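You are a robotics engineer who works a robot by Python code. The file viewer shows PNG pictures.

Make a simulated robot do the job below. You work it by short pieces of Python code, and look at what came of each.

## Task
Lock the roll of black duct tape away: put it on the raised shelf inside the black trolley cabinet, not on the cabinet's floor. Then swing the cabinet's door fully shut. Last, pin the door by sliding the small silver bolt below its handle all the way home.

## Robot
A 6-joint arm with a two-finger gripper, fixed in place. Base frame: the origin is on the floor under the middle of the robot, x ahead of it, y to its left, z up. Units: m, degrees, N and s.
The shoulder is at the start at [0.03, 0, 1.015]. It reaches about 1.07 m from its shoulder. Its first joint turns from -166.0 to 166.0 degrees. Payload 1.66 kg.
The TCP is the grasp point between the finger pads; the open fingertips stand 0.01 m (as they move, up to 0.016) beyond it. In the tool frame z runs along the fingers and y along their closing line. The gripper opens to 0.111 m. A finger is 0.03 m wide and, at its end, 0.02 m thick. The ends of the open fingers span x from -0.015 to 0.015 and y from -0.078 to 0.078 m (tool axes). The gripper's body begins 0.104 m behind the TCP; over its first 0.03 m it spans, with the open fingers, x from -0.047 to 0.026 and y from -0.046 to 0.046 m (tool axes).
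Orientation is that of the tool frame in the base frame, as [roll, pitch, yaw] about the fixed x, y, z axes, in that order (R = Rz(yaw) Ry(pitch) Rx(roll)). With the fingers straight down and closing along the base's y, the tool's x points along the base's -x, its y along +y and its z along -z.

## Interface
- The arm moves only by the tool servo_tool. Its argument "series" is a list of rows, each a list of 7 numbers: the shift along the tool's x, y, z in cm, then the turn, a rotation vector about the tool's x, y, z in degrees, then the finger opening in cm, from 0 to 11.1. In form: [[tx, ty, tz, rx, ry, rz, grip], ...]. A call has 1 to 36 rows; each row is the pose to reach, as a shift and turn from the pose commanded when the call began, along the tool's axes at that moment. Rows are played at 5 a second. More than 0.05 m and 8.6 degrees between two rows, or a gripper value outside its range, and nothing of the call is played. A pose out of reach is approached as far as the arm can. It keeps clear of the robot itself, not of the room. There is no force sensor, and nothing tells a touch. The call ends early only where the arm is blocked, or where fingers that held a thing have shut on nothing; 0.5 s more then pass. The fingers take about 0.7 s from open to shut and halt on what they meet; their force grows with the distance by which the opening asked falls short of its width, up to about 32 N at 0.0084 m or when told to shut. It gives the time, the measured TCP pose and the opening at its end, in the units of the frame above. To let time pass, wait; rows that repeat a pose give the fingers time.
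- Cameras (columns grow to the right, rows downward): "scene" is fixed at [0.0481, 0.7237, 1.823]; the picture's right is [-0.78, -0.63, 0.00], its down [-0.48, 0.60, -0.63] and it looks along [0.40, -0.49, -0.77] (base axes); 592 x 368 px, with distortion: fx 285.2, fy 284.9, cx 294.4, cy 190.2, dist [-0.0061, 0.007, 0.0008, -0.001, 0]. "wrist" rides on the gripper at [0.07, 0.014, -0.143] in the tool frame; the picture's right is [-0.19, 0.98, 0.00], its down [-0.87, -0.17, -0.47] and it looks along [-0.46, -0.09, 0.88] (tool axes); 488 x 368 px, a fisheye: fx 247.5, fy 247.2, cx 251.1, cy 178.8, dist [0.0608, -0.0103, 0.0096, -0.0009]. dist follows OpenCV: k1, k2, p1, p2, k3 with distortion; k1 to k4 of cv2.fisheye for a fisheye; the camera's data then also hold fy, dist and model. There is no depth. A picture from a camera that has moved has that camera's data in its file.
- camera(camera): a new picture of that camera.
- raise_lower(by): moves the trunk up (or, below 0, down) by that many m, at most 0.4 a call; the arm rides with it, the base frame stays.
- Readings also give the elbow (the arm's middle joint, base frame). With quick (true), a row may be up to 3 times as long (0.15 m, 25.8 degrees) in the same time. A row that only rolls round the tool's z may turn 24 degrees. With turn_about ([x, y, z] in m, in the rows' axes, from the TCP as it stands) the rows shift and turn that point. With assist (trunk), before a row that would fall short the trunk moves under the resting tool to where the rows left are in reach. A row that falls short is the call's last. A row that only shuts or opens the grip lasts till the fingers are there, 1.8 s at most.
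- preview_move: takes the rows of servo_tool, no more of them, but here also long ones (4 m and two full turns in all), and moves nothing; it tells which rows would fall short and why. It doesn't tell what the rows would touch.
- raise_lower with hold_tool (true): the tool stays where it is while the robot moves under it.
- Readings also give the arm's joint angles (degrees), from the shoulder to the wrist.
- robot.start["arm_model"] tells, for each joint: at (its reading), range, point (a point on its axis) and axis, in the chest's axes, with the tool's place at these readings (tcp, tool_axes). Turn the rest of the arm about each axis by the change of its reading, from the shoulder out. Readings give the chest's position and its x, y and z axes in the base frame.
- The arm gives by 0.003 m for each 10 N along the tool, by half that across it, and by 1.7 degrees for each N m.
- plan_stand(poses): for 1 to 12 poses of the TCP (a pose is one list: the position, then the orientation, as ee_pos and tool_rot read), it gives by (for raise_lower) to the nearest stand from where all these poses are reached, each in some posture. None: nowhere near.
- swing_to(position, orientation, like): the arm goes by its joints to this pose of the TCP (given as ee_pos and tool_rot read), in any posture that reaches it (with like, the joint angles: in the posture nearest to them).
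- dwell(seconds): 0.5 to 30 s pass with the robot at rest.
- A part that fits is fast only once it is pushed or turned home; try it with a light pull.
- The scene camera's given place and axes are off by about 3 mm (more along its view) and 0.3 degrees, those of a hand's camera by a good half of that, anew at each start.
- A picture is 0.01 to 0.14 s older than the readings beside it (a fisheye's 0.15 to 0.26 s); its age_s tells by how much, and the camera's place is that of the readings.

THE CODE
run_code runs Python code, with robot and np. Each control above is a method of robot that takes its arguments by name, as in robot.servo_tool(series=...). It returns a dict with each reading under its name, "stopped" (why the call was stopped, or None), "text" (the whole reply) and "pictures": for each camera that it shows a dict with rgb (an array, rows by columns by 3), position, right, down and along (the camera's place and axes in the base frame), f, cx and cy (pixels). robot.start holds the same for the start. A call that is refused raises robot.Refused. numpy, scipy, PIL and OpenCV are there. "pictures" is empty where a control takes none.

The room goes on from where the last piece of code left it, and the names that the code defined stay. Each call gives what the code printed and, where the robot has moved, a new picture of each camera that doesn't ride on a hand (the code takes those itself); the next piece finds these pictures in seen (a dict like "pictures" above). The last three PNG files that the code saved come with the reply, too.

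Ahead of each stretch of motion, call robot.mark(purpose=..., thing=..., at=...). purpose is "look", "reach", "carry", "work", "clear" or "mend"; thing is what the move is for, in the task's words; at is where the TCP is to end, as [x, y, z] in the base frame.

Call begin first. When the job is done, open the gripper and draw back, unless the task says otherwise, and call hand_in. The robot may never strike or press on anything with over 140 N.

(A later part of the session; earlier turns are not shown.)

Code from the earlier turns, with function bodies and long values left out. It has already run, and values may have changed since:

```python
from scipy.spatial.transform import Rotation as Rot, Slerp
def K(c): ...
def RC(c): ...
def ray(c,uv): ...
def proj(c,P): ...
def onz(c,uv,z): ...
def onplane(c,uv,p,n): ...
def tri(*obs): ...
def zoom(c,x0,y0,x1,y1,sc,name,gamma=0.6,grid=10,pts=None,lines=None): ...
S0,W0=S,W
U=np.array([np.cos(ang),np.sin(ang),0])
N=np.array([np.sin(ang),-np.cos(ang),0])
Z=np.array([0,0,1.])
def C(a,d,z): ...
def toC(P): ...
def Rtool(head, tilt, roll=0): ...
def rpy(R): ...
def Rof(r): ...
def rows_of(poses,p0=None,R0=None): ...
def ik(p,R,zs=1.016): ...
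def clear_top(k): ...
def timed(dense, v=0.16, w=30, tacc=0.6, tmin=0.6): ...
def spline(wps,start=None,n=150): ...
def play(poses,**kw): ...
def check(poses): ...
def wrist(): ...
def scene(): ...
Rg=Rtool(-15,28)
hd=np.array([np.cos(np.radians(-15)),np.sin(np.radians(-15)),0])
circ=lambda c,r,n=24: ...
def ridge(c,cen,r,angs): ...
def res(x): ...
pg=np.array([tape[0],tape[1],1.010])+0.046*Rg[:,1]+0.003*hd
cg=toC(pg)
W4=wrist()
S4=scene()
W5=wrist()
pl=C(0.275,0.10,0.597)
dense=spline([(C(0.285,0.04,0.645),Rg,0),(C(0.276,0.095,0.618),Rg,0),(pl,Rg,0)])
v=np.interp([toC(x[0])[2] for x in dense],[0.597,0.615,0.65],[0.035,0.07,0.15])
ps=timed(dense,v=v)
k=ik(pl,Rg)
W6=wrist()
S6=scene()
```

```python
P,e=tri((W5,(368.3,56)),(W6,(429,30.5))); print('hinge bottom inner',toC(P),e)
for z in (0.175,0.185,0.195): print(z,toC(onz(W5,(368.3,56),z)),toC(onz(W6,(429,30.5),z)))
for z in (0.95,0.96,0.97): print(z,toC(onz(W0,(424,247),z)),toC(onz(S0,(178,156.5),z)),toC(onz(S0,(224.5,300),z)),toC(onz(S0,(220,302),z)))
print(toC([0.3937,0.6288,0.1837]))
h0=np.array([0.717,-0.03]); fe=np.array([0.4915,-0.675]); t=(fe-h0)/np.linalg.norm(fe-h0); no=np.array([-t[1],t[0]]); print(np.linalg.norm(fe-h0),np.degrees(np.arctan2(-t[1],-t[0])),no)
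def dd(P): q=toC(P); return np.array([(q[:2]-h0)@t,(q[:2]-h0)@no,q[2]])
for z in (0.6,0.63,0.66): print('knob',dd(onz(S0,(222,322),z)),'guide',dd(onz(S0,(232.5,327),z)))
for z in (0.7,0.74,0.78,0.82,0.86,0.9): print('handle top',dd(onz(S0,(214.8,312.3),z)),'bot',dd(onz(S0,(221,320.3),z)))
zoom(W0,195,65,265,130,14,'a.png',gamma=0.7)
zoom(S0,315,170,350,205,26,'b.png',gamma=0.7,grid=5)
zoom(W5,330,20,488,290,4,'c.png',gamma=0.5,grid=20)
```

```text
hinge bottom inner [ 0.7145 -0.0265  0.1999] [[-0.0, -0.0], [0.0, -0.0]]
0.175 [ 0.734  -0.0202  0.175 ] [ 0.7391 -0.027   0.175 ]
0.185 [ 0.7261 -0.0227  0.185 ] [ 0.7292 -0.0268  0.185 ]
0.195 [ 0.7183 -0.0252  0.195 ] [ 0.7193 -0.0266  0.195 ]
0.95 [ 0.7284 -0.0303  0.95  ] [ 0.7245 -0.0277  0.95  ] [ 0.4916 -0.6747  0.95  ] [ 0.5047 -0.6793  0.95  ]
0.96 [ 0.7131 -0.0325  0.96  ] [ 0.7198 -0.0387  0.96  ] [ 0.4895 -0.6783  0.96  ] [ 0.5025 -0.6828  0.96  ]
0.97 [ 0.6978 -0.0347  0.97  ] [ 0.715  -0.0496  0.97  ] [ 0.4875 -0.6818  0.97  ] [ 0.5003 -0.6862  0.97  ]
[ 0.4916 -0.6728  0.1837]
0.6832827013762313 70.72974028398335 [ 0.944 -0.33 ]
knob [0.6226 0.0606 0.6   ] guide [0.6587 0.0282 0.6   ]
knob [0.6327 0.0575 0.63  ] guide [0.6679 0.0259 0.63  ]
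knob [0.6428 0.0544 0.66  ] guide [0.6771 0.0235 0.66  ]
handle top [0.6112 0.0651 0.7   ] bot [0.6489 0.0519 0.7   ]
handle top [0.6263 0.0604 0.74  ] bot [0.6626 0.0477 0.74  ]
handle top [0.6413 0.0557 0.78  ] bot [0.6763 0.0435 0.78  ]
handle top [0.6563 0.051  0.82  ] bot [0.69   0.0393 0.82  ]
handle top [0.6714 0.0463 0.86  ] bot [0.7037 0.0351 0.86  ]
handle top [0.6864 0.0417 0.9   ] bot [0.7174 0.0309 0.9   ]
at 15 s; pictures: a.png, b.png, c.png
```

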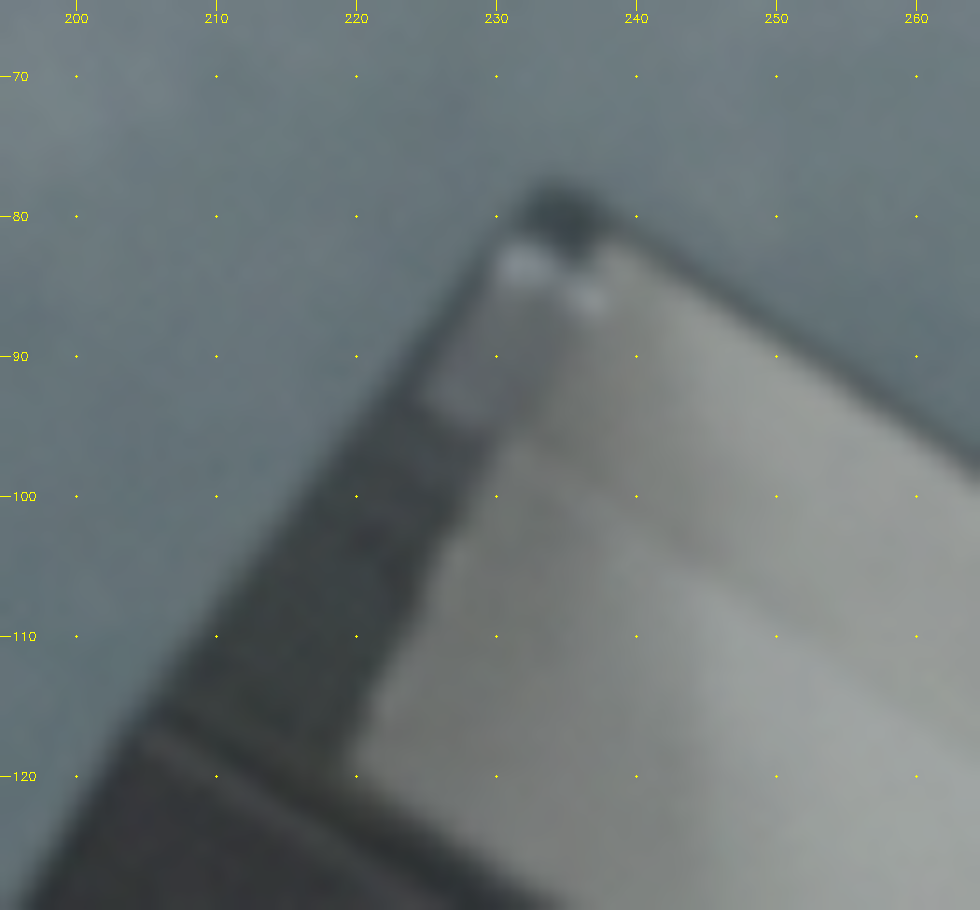

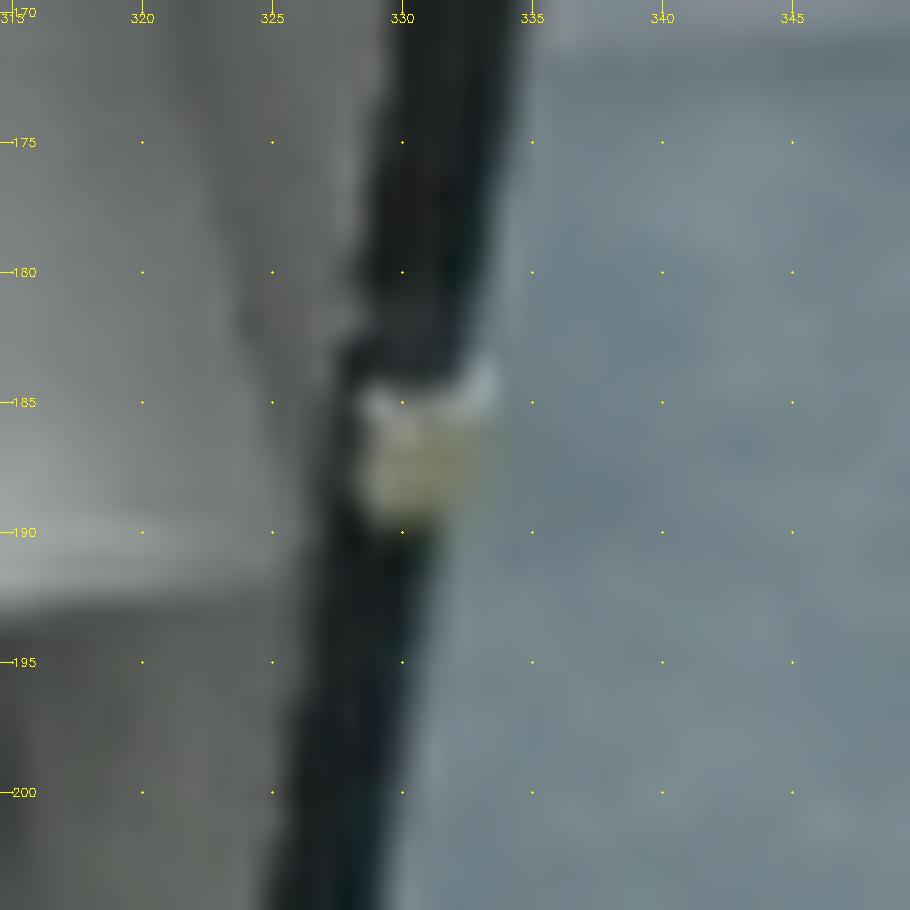

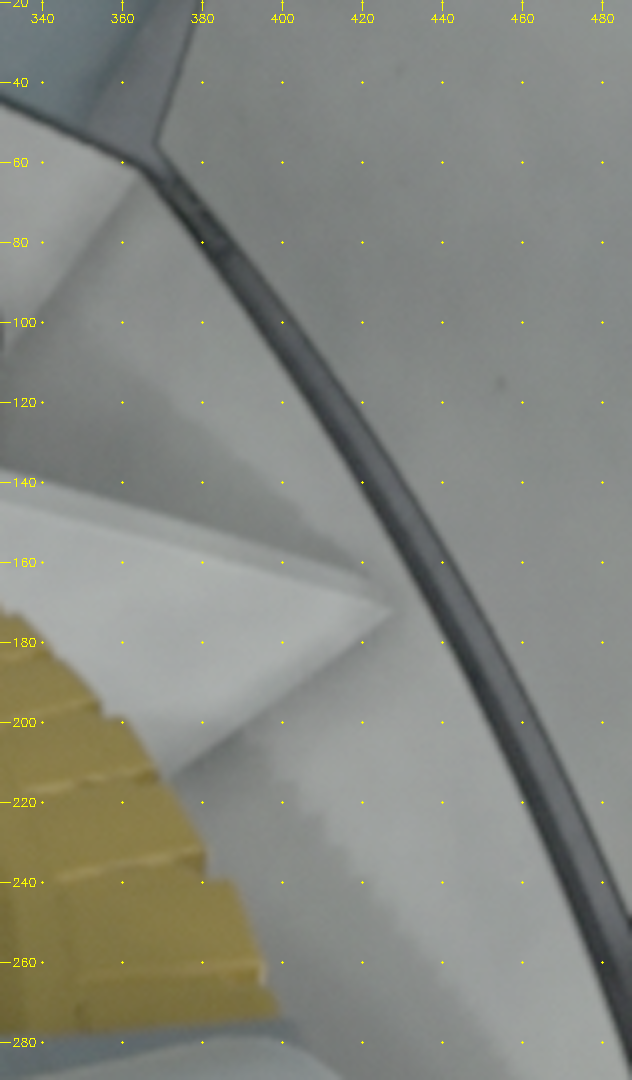

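```python
p1=pl+0.004*Z
out=p1-0.075*Rg[:,2]-0.02*N
robot.mark(purpose='clear',thing='roll of black duct tape',at=out.tolist())
ps=[(pl+0.003*Z,Rg,5.2),(p1,Rg,5.2),(p1+0.001*Z,Rg,5.2)]
ps+=timed(spline([(p1-0.045*Rg[:,2]+0.005*hd,Rg,5.2),(out,Rg,5.2)],start=ps[-1]),v=0.11)
r=play(ps)
W7=wrist()
zoom(W7,0,0,488,368,3,'a.png',gamma=0.7,grid=20)
```

```text
stopped: None | t 17.8 C [0.2554 0.0494 0.6688] err(a,d,z) [-0.0019 -0.0002  0.0016] [-0.31 -0.12 -0.04] w 0.0527 q [1.8, 61.5, 0.0, 151.7, -7.2, 62.7, 14.9] chest z 1.016
at 18 s; pictures: scene, a.png
```

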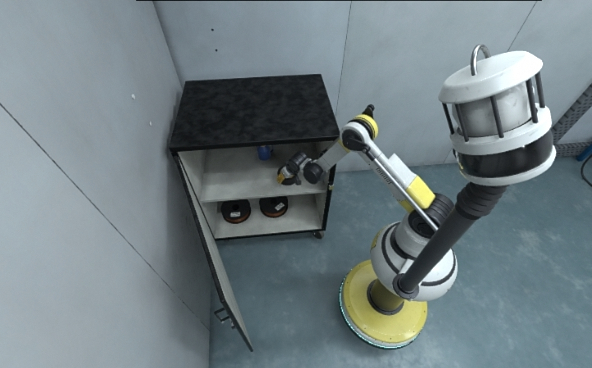

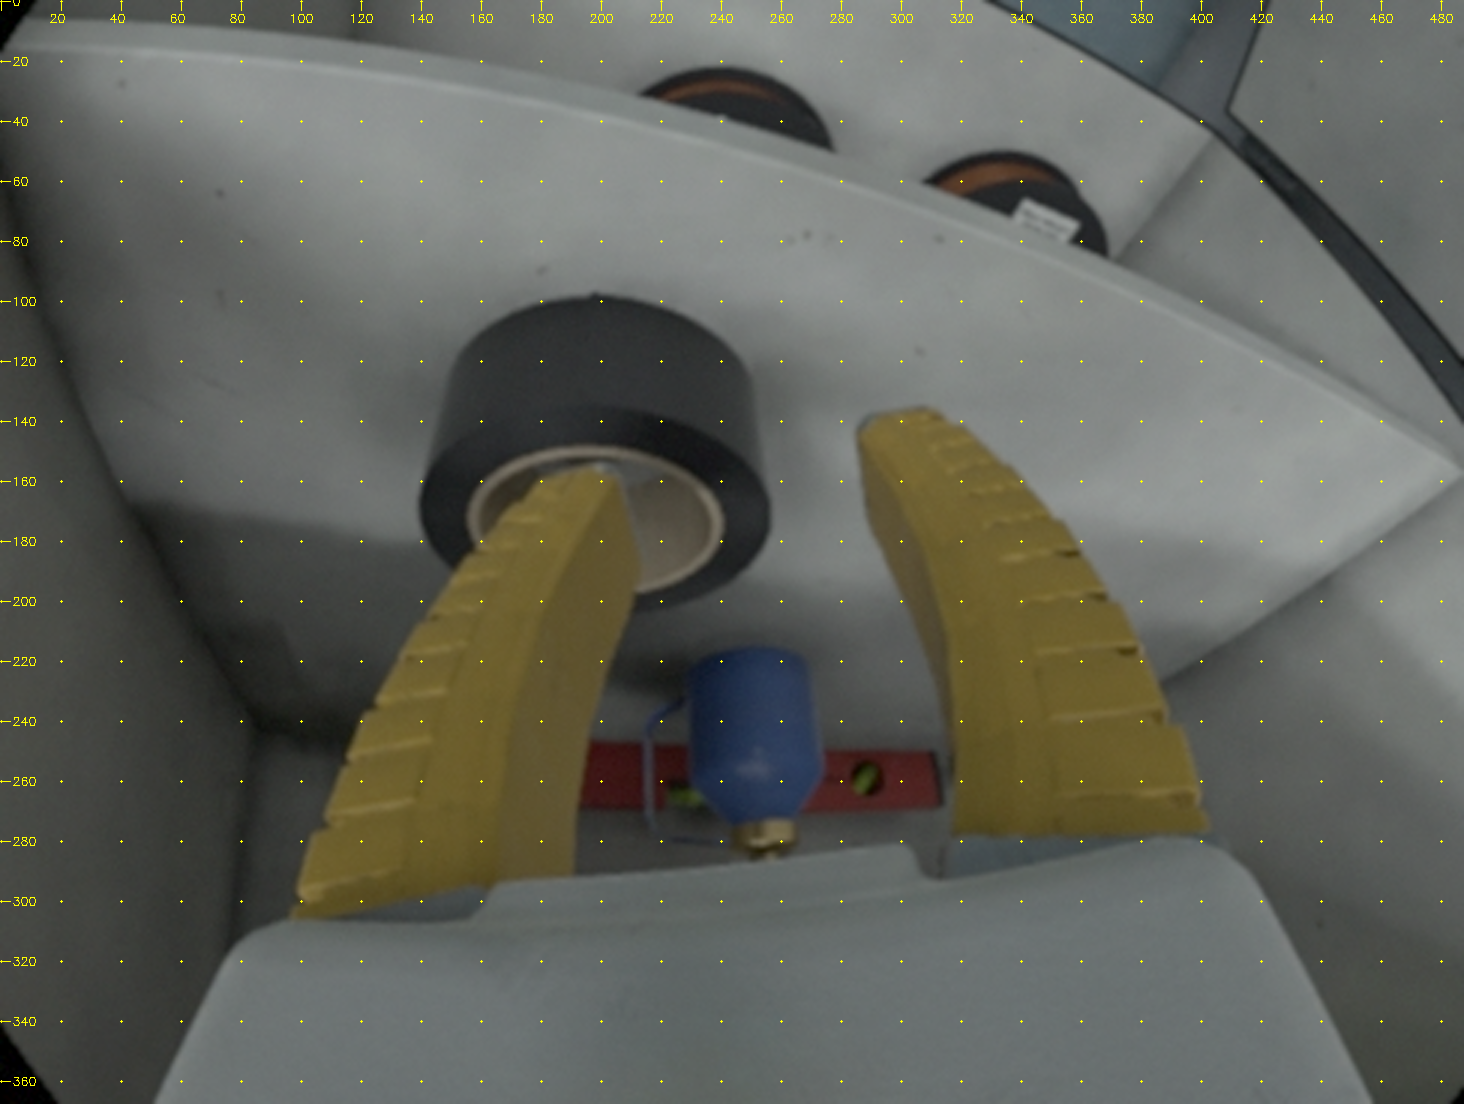

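```python
H=np.array([0.737,-0.016])
def door_axes(th):
    th=np.radians(th); t=-np.cos(th)*U-np.sin(th)*N; n=np.sin(th)*U-np.cos(th)*N; return t,n
def D(th,s,o,z):
    t,n=door_axes(th); return C(H[0],H[1],z)+s*t+o*n
def Rlean(head,laz,lean):
    ax=np.array([np.sin(np.radians(laz)),-np.cos(np.radians(laz)),0])
    return Rot.from_rotvec(ax*np.radians(lean)).as_matrix()@Rtool(head,0)
def hand_pts(g=0):
    P=[]
    for z,y in [(0.016,0.02),(0,0.025),(-0.03,0.037),(-0.06,0.044),(-0.104,0.046)]:
        for sx in (-1,1):
            for sy in (-1,1): P.append([0.015*sx,sy*(y+g/200*(z+0.104)/0.12),z])
    for z in (-0.104,-0.135,-0.16):
        for x in (-0.047,0.026):
            for y in (-0.046,0.046): P.append([x,y,z])
    for x in (0.05,0.095):
        for y in (-0.01,0.04):
            for z in (-0.13,-0.175): P.append([x,y,z])
    return np.array(P)
def push_pose(th,off):
    t,n=door_axes(th)
    lean=np.interp(th,[0,20,71],[-15,-10,12])      # + : tips lean along the door's outer normal
    head=np.interp(th,[0,71],[-45.2,-96])
    R=Rlean(head,np.degrees(np.arctan2(n[1],n[0])),lean)
    return (D(th,0.61,off,0.922),R,0)
hook=push_pose(70.7,0.05)
wps=[(C(0.275,-0.07,0.73),Rtool(-20,24),4),(C(0.37,-0.33,0.93),Rlean(-55,20,18),1.5),(D(70.7,0.60,-0.06,1.003),Rlean(-88,58,18),0),(D(70.7,0.61,0.035,0.998),Rlean(-96,64,17),0),(D(70.7,0.61,0.052,0.96),Rlean(-96,64,15),0),hook]
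ps=timed(spline(wps),v=0.21,w=35)
check(ps)
t_,n_=door_axes(70.7)
for p,R,g in ps:
    k=ik(p,R); Q=p+hand_pts(g)@R.T; o=(Q-C(*H,0))@n_
    cl=np.hypot(np.maximum(0,np.maximum(o,-0.018-o)),np.maximum(0,Q[:,2]-0.957)).min()
    print(toC(p),k['q'].round(0),clear_top(k).round(2),round(cl,3),round(g,1))
arc=[push_pose(th,0.02) for th in np.linspace(70.7,0,12)]
print(robot.preview_move(series=rows_of(ps[::2]+arc))['text'])
for p,R,g in arc: print(toC(p),ik(p,R)['q'].round(0))
```

```text
26 rows; every row is in reach
[0.2576 0.0463 0.6688] [  2.  61.   0. 152.  -7.  63.  15.] [0.14 0.13 0.09] 0.403 5.2
[0.2596 0.028  0.6775] [  0.  59.   0. 153.  -8.  64.  17.] [0.15 0.14 0.09] 0.395 5.0
[ 0.2639 -0.005   0.6939] [ -3.  56.   0. 153. -10.  66.  22.] [0.17 0.17 0.11] 0.381 4.6
[ 0.2694 -0.0403  0.7126] [ -6.  52.   0. 153. -11.  68.  27.] [0.2  0.2  0.14] 0.365 4.3
[ 0.276  -0.0746  0.7329] [ -9.  48.   0. 152. -12.  69.  32.] [0.22 0.23 0.17] 0.348 4.0
[ 0.2838 -0.1071  0.7555] [-12.  44.   0. 150. -12.  71.  37.] [0.25 0.26 0.19] 0.331 3.6
[ 0.2927 -0.1378  0.7801] [-15.  40.   0. 147. -12.  72.  43.] [0.27 0.29 0.22] 0.315 3.3
[ 0.3026 -0.1673  0.8058] [-17.  36.   0. 144. -10.  72.  49.] [0.29 0.32 0.25] 0.296 3.0
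[ 0.3135 -0.1962  0.8318] [-20.  32.   0. 140.  -9.  73.  55.] [0.32 0.35 0.27] 0.278 2.7
[ 0.3252 -0.225   0.8575] [-22.  29.   0. 137.  -8.  73.  62.] [0.34 0.38 0.3 ] 0.258 2.4
[ 0.3377 -0.2544  0.8821] [-25.  26.   0. 133.  -6.  73.  69.] [0.36 0.4  0.33] 0.237 2.1
[ 0.3509 -0.2851  0.9047] [-27.  23.   0. 129.  -5.  72.  77.] [0.39 0.43 0.36] 0.219 1.9
[ 0.3648 -0.3177  0.924 ] [-30.  22.   0. 126.  -4.  72.  84.] [0.42 0.46 0.39] 0.197 1.6
[ 0.3787 -0.3522  0.9397] [-34.  21.   0. 123.  -3.  73.  92.] [0.44 0.49 0.43] 0.176 1.3
[ 0.3916 -0.3876  0.9543] [-37.  21.   0. 120.  -2.  73. 100.] [0.47 0.51 0.46] 0.153 1.0
[ 0.4045 -0.4233  0.9678] [-40.  21.   0. 117.  -1.  73. 107.] [0.5  0.54 0.49] 0.13 0.8
[ 0.4184 -0.4591  0.9802] [-43.  22.   0. 115.   0.  72. 115.] [0.52 0.56 0.52] 0.108 0.5
[ 0.4344 -0.4946  0.9909] [-45.  23.   0. 112.   1.  72. 123.] [0.55 0.59 0.55] 0.085 0.3
[ 0.4539 -0.5289  0.9991] [-48.  26.   0. 110.   2.  72. 130.] [0.57 0.61 0.57] 0.063 0.1
[ 0.4793 -0.5599  1.003 ] [-50.  30.   0. 107.   2.  72. 138.] [0.59 0.63 0.59] 0.043 0.0
[ 0.5133 -0.5813  1.0024] [-52.  35.   0. 103.   3.  73. 143.] [0.61 0.65 0.61] 0.03 0.0
[ 0.5506 -0.5967  1.0003] [-52.  42.   0.  99.   3.  73. 147.] [0.6  0.65 0.62] 0.022 0.0
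[ 0.5799 -0.6074  0.9813] [-53.  50.   0.  96.   3.  74. 148.] [0.59 0.63 0.62] 0.031 0.0
[ 0.5843 -0.6089  0.9452] [-53.  54.   0.  98.   3.  76. 149.] [0.58 0.62 0.61] 0.022 0.0
[ 0.583  -0.6084  0.9253] [-53.  56.   0. 100.   2.  78. 149.] [0.58 0.62 0.61] 0.018 0.0
[ 0.5826 -0.6082  0.922 ] [-53.  56.   0. 100.   2.  78. 149.] [0.58 0.62 0.6 ] 0.018 0.0
every row is in reach
[ 0.5543 -0.5983  0.922 ] [-53.  50.   0. 105.   2.  78. 148.]
[ 0.4902 -0.5742  0.922 ] [-51.  41.   0. 112.   3.  81. 142.]
[ 0.4293 -0.5431  0.922 ] [-49.  34.   0. 117.   3.  84. 136.]
[ 0.3722 -0.5053  0.922 ] [-46.  27.   0. 121.   2.  87. 128.]
[ 0.3197 -0.4614  0.922 ] [-42.  22.   0. 124.   1.  89. 120.]
[ 0.2725 -0.4119  0.922 ] [-37.  17.   0. 126.  -2.  91. 110.]
[ 0.2311 -0.3574  0.922 ] [-31.  14.   0. 127.  -5.  92. 100.]
[ 0.1961 -0.2986  0.922 ] [-25.  11.   0. 128.  -8.  91.  88.]
[ 0.1678 -0.2363  0.922 ] [-17.  11.   0. 129. -10.  89.  76.]
[ 0.1467 -0.1712  0.922 ] [ -9.  12.   0. 129. -11.  85.  64.]
[ 0.1331 -0.1042  0.922 ] [ -2.  15.   0. 128. -11.  82.  53.]
[ 0.127 -0.036  0.922] [  4.  20.   0. 126. -10.  79.  42.]
at 18 s; pictures: scene
```

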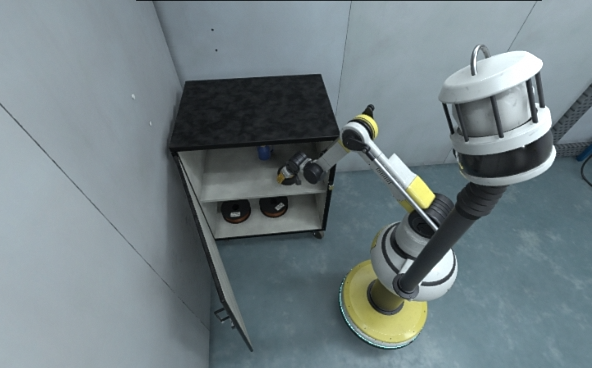

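```python
post=toC(onz(W0,(433,12),0)); print('post',post); assert post[1]<-0.85
wps=[(C(0.275,-0.07,0.73),Rtool(-20,24),4),(C(0.37,-0.33,0.94),Rlean(-55,20,18),1.5),(D(70.7,0.60,-0.06,1.014),Rlean(-88,58,18),0),(D(70.7,0.61,0.033,1.006),Rlean(-96,64,17),0),(D(70.7,0.61,0.053,0.965),Rlean(-96,64,15),0),hook]
dense=spline(wps); ps=timed(dense,v=np.interp(np.linspace(0,1,len(dense)),[0,0.65,0.85,1],[0.22,0.22,0.13,0.1]),w=35)
check(ps)
robot.mark(purpose='reach',thing="cabinet's door",at=hook[0].tolist())
r=play(ps)
W8=wrist(); S8=scene()
def door_lines(th): return [(D(th,0.017,0,0.955),D(th,0.70,0,0.955)),(D(th,0.70,0,0.955),D(th,0.70,0,0.195)),(D(th,0.017,0,0.195),D(th,0.70,0,0.195))]
zoom(W8,0,0,488,368,3,'a.png',gamma=0.6,grid=20,lines=door_lines(70.7))
zoom(S8,160,110,400,368,5,'b.png',grid=20)
```

```text
post [ 0.7015 -1.0707  0.    ]
29 rows; every row is in reach
stopped: None | t 23.8 C [ 0.5816 -0.6064  0.9233] err(a,d,z) [-0.001   0.0018  0.0013] [ 0.16 -0.08 -0.13] w 0.0 q [-52.9, 55.8, 0.0, 99.8, 2.5, 78.2, 148.5] chest z 1.016
at 24 s; pictures: scene, a.png, b.png
```

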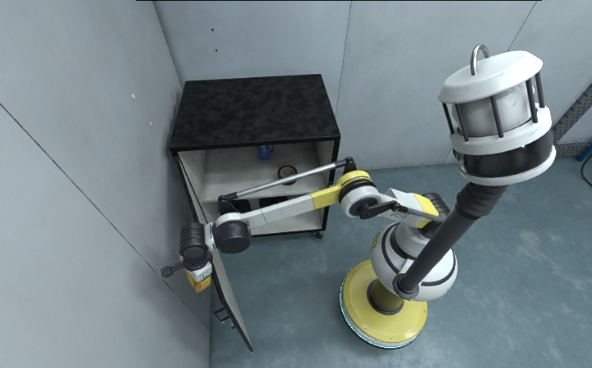

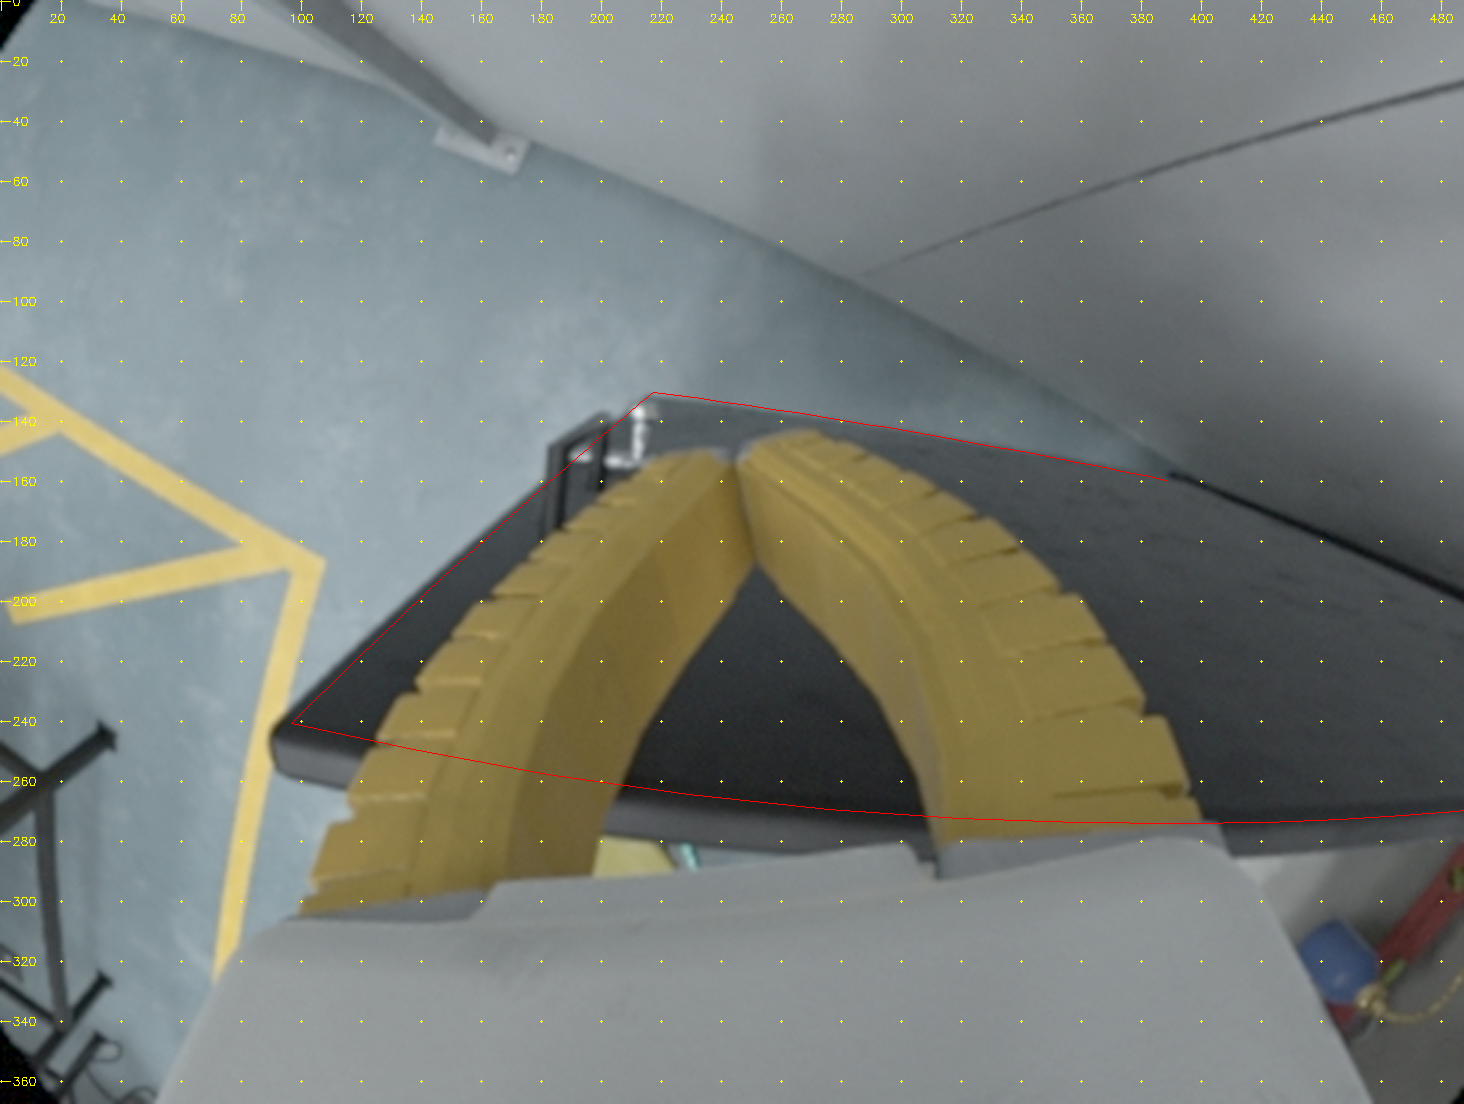

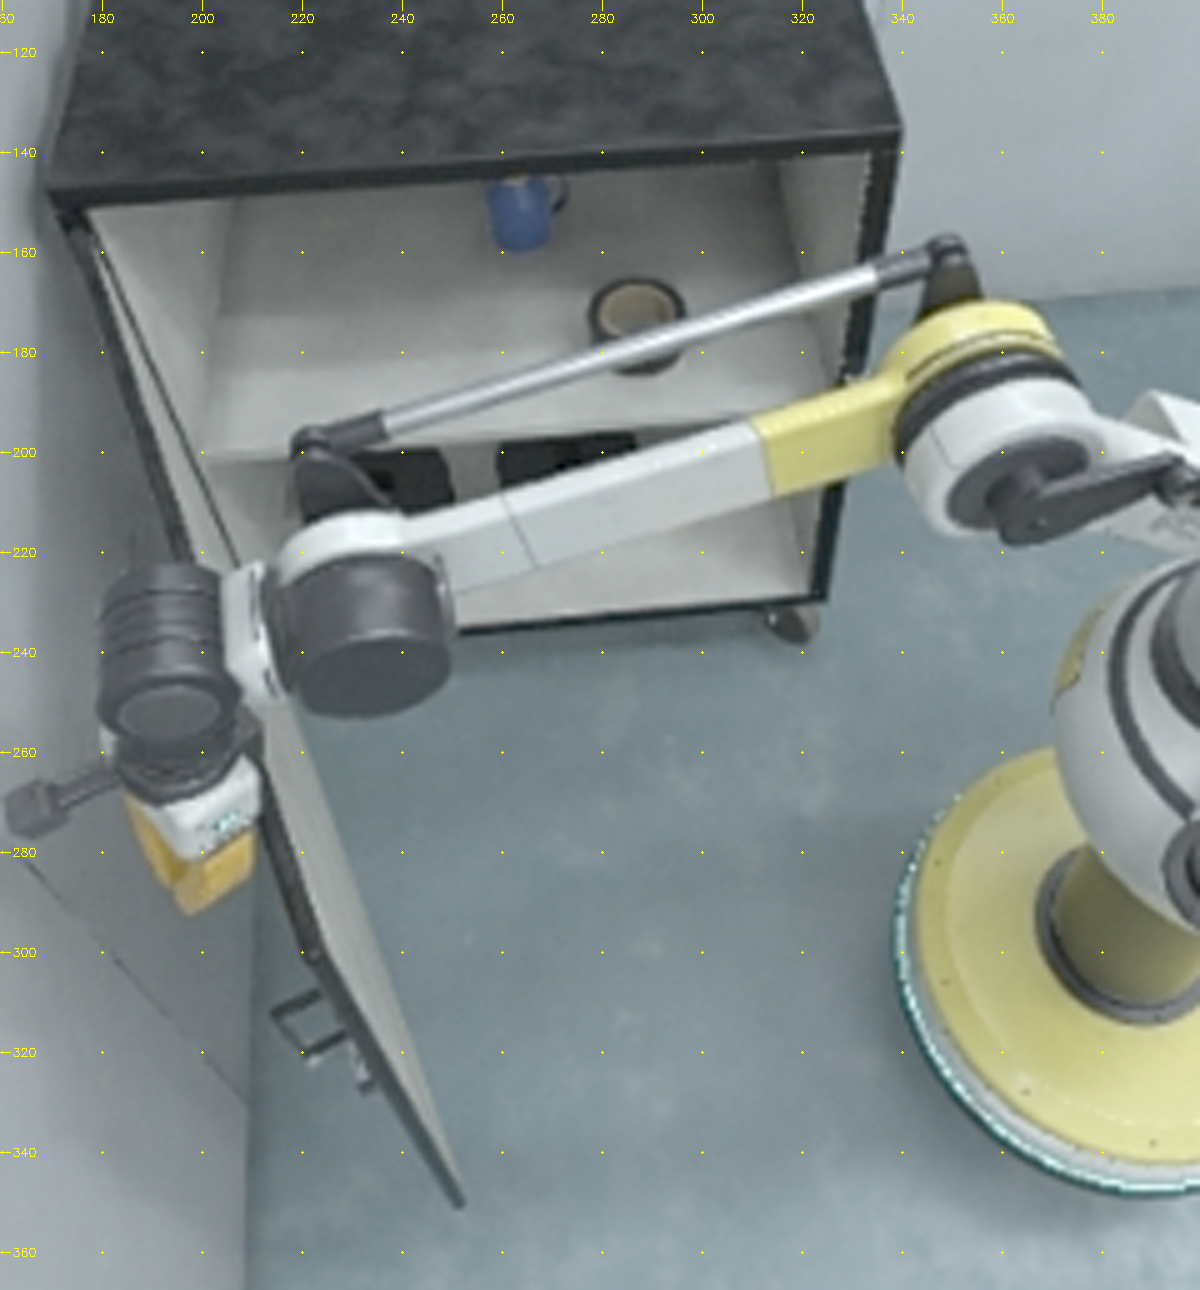

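```python
zoom(W8,165,115,245,190,16,'a.png',gamma=0.6,grid=10)
def toD(P,th):
    t,n=door_axes(th); q=np.array(P)-C(*H,0); return np.array([q@t,q@n,q[2]])
for n,a,b in [('knob',(222,322),(212.3,137)),('handle top',(214.8,312.3),(185,149)),('handle bot',(221,320.3),(200.5,139.5)),('guide',(232.5,327),(193,151.7)),('door corner',(220,302),(90,245))]:
    P,e=tri((S0,a),(W8,b)); print(n,toD(P,70.7),e)
print('tape',toC(onz(S8,(286.8,172),0.622)))
```

```text
knob [0.6645 0.0375 0.669 ] [[0.5, -0.6], [-0.5, -1.3]]
handle top [0.6751 0.0378 0.8168] [[-0.1, 0.1], [0.1, 0.3]]
handle bot [0.6749 0.036  0.7183] [[0.0, -0.0], [-0.0, -0.0]]
guide [0.6958 0.0072 0.6611] [[0.5, -0.7], [-0.6, -1.5]]
door corner [ 0.7048 -0.0017  0.9572] [[0.3, -0.5], [-1.0, -1.8]]
tape [0.2381 0.1345 0.622 ]
at 24 s; pictures: a.png
```

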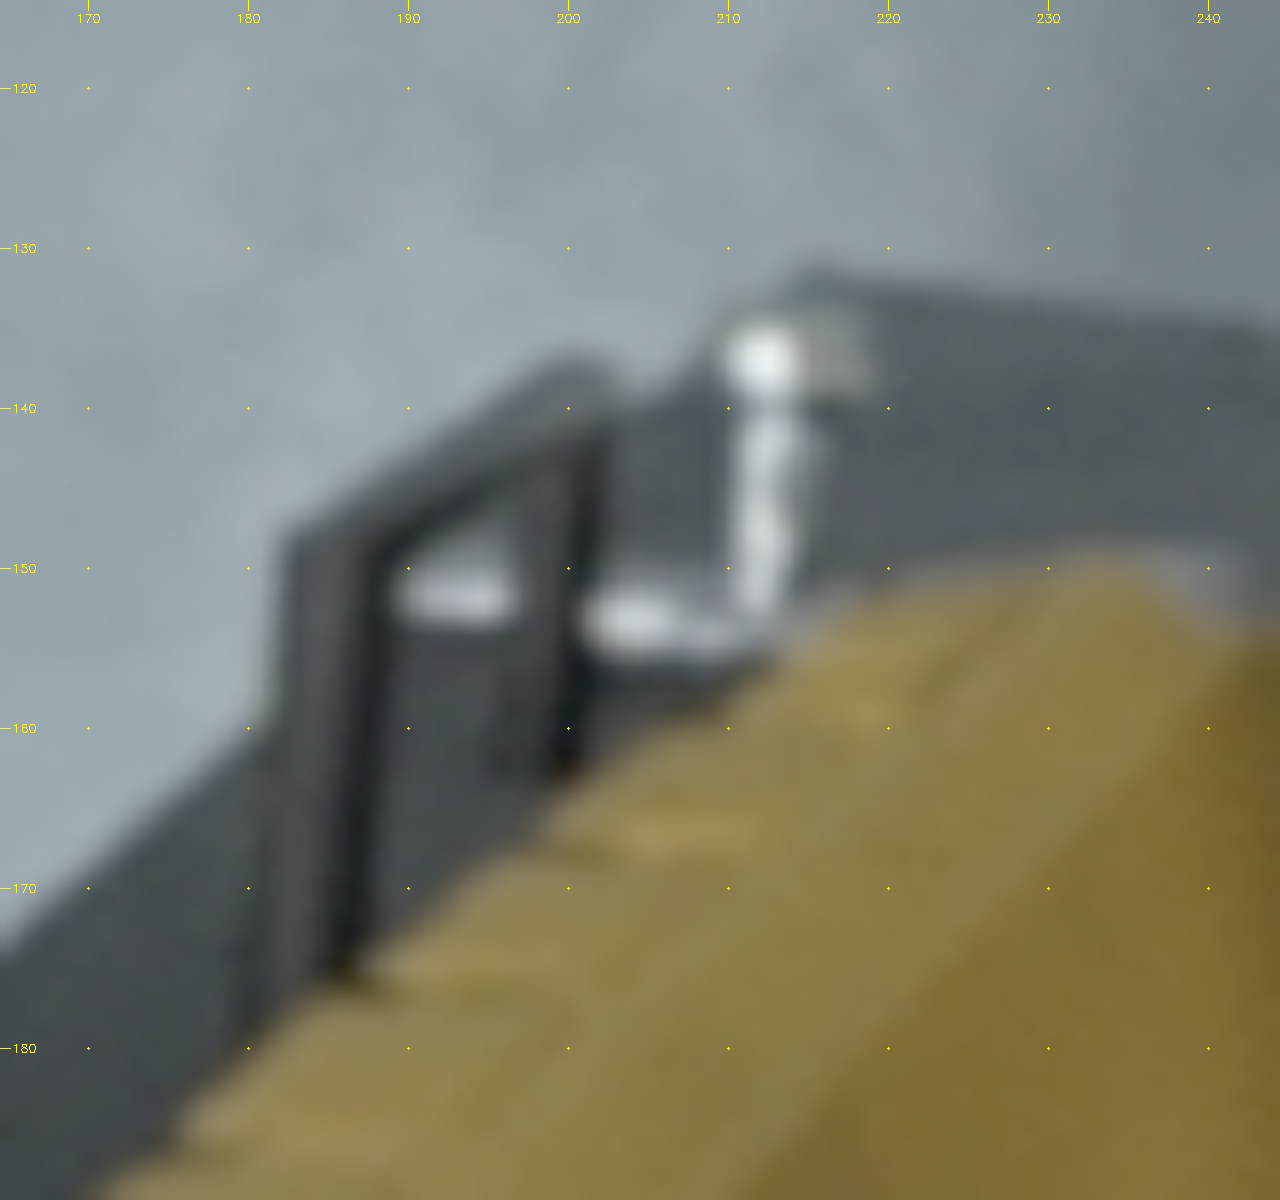

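```python
dense=[push_pose(70.7,o) for o in np.linspace(0.05,0.021,12)]+[push_pose(th,0.02) for th in np.linspace(70.6,5,130)]
v=np.r_[np.full(12,0.055),np.interp(np.linspace(70.6,5,130),[5,25,58,70.6],[0.06,0.13,0.13,0.055])]
ps=timed(dense,v=v,tacc=0.5); check(ps)
robot.mark(purpose='work',thing="cabinet's door",at=push_pose(0,0.018)[0].tolist())
if len(ps)>36: ps=timed(dense,v=v*len(ps)/35.2,tacc=0.5); print(len(ps))
r=play(ps)
W9=wrist(); S9=scene()
frame=[(C(0,0,0.985),C(0.757,0,0.985)),(C(0,0,0.985),C(0,0,0.165)),(C(0.028,0,0.957),C(0.028,0,0.19)),(C(0.028,0,0.957),C(0.73,0,0.957))]
zoom(W9,0,0,488,368,3,'a.png',gamma=0.6,grid=20,lines=door_lines(5)+frame)
zoom(S9,160,110,400,280,6,'b.png',grid=20,lines=door_lines(5))
zoom(W9,120,70,270,200,9,'c.png',gamma=0.6,grid=10)
```

```text
39 rows; every row is in reach
35
stopped: None | t 31.1 C [ 0.1325 -0.0876  0.9209] err(a,d,z) [ 0.0014  0.0015 -0.0011] [ 0.    0.07 -0.08] w 0.0 q [-0.7, 16.9, 0.0, 127.3, -10.7, 81.4, 50.2] chest z 1.016
at 31 s; pictures: scene, a.png, b.png, c.png
```

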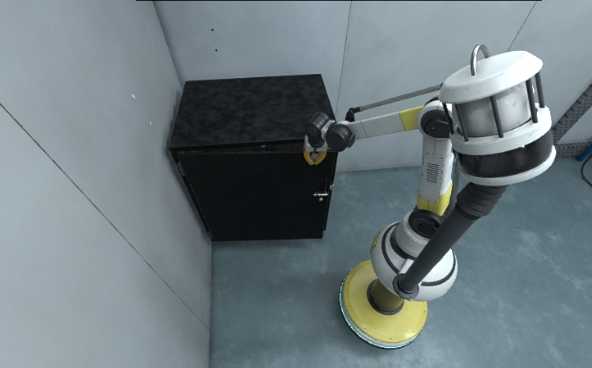

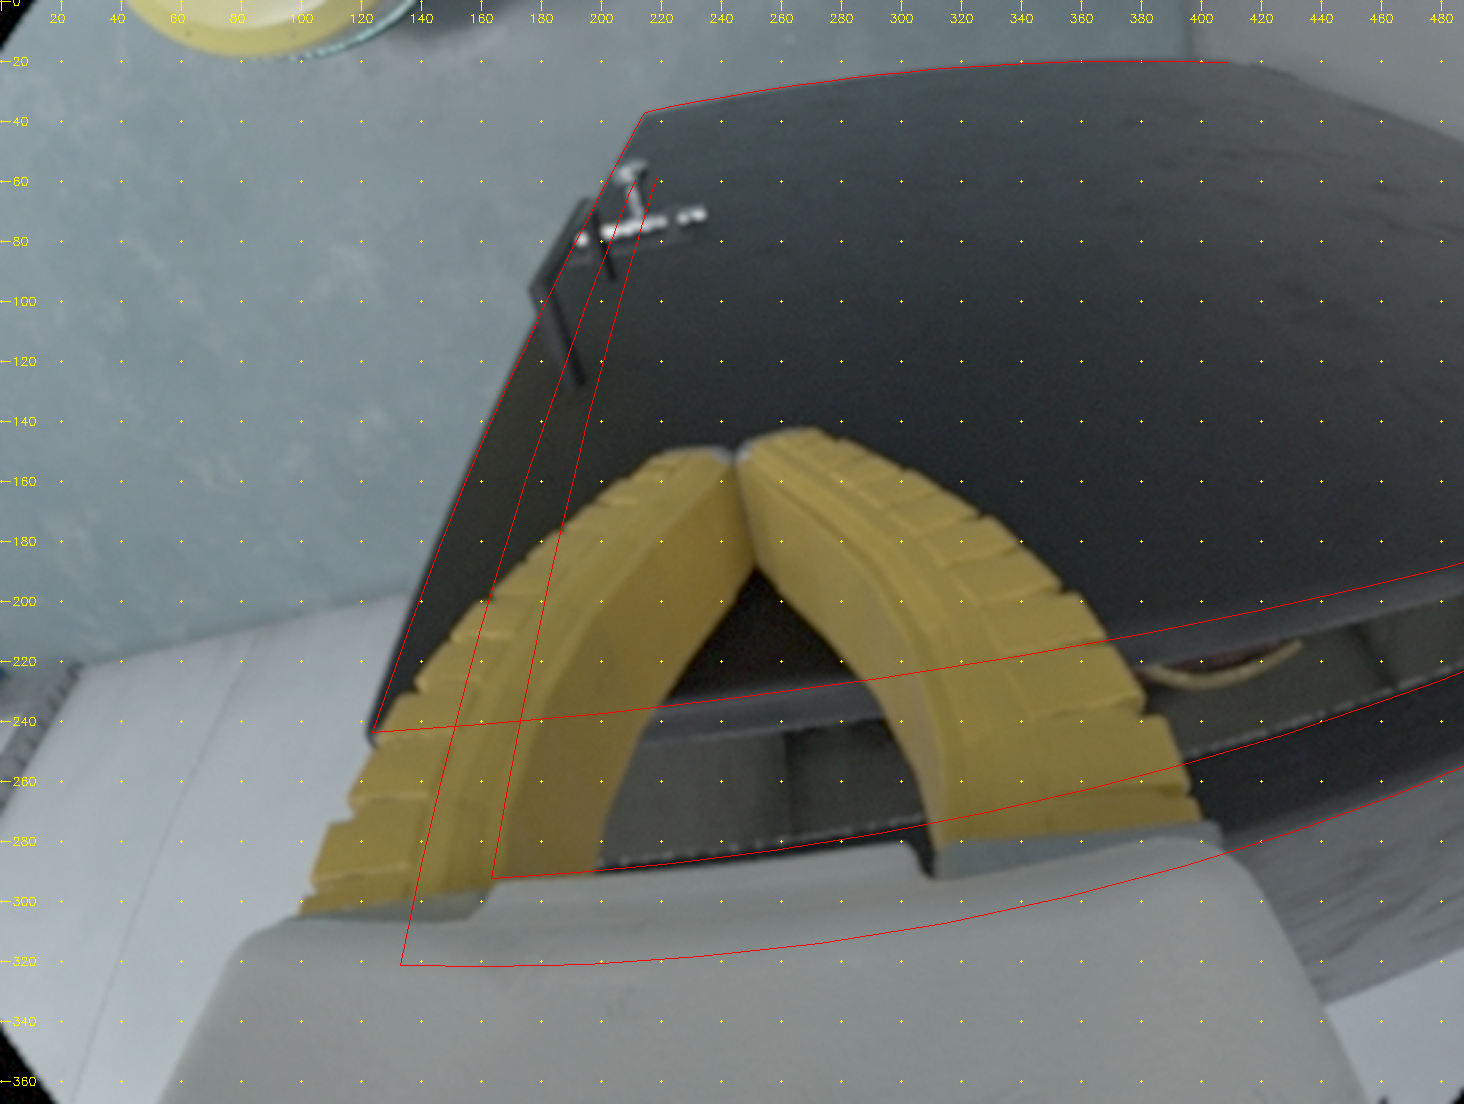

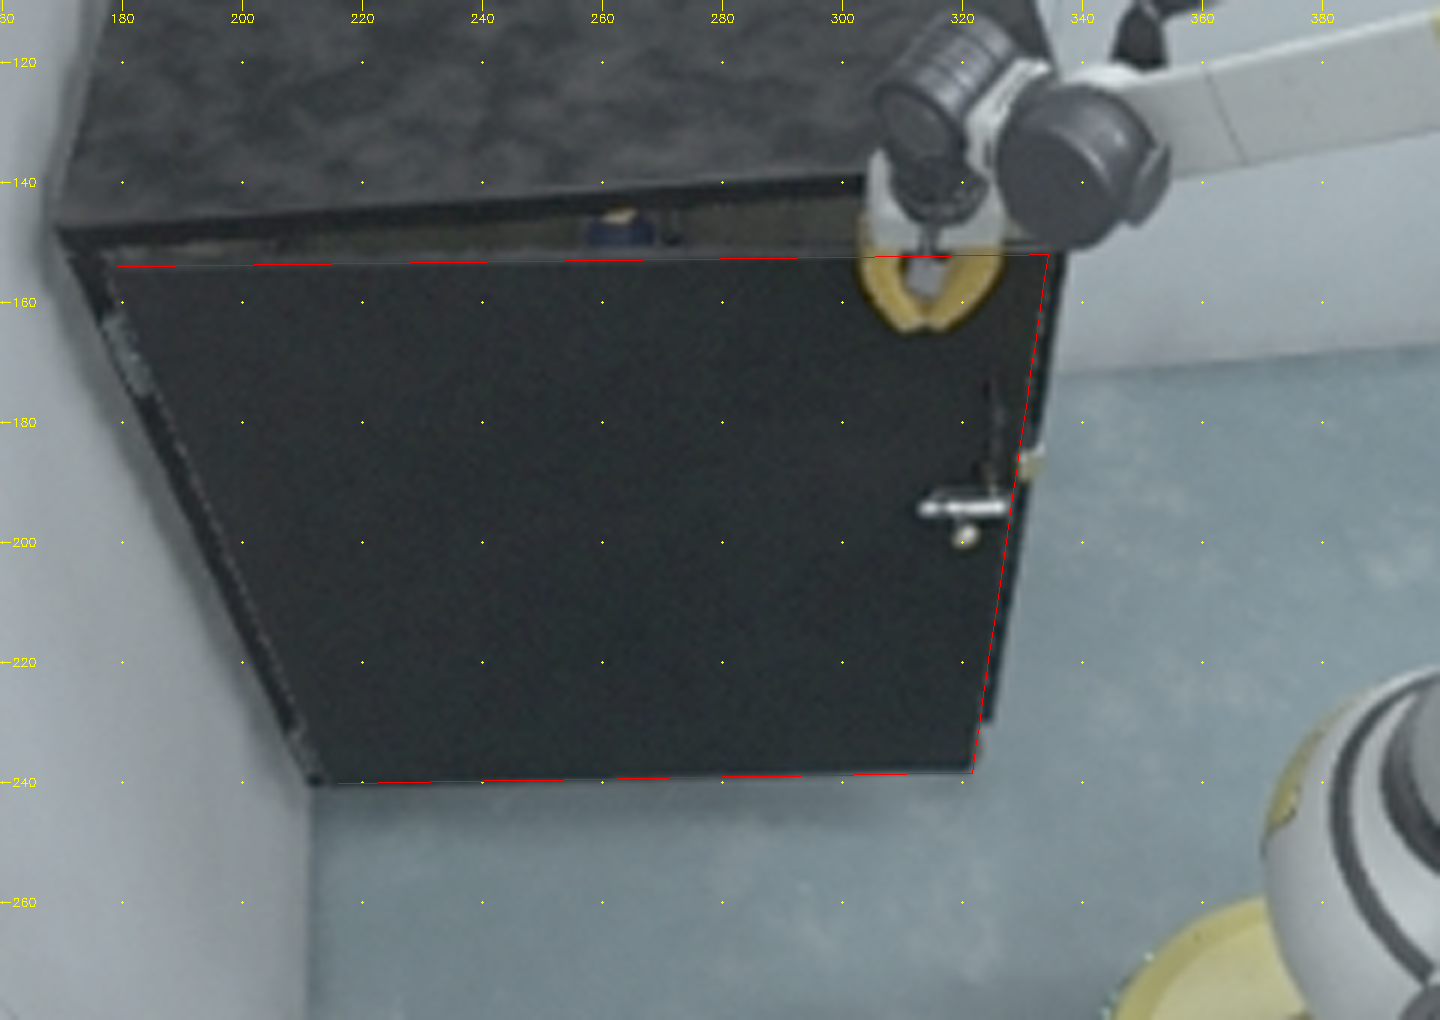

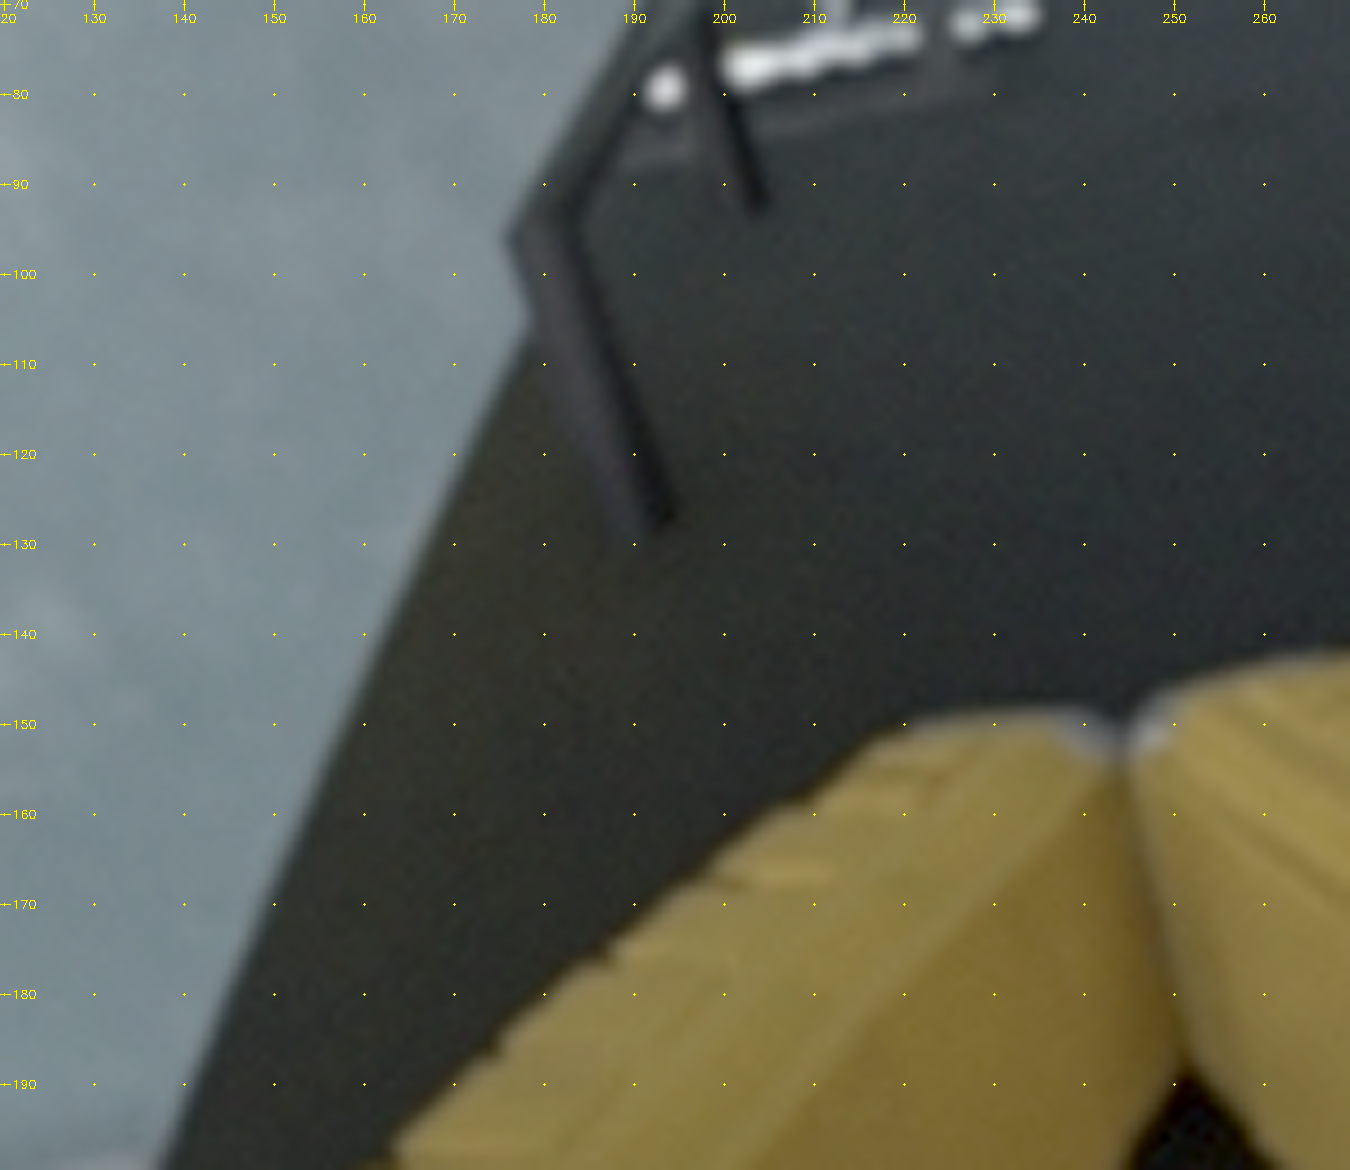

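```python
dense=[push_pose(th,o) for th,o in zip(np.linspace(5,0,40),np.linspace(0.02,0.0155,40))]
ps=timed(dense,v=np.linspace(0.06,0.025,40),tacc=0.4)
r=play(ps)
W10=wrist(); S10=scene()
zoom(W10,0,0,488,368,3,'a.png',gamma=0.6,grid=20,lines=door_lines(0)+frame)
zoom(S10,290,130,350,240,12,'b.png',grid=10)
zoom(W10,160,30,250,130,13,'c.png',gamma=0.6,grid=10)
```

```text
stopped: None | t 33.2 C [ 0.1273 -0.0383  0.9226] err(a,d,z) [ 0.0003 -0.0068  0.0006] [ 0.57  0.56 -0.1 ] w 0.0 q [4.0, 20.6, 0.0, 125.9, -9.6, 79.4, 42.2] chest z 1.0144
at 33 s; pictures: scene, a.png, b.png, c.png
```

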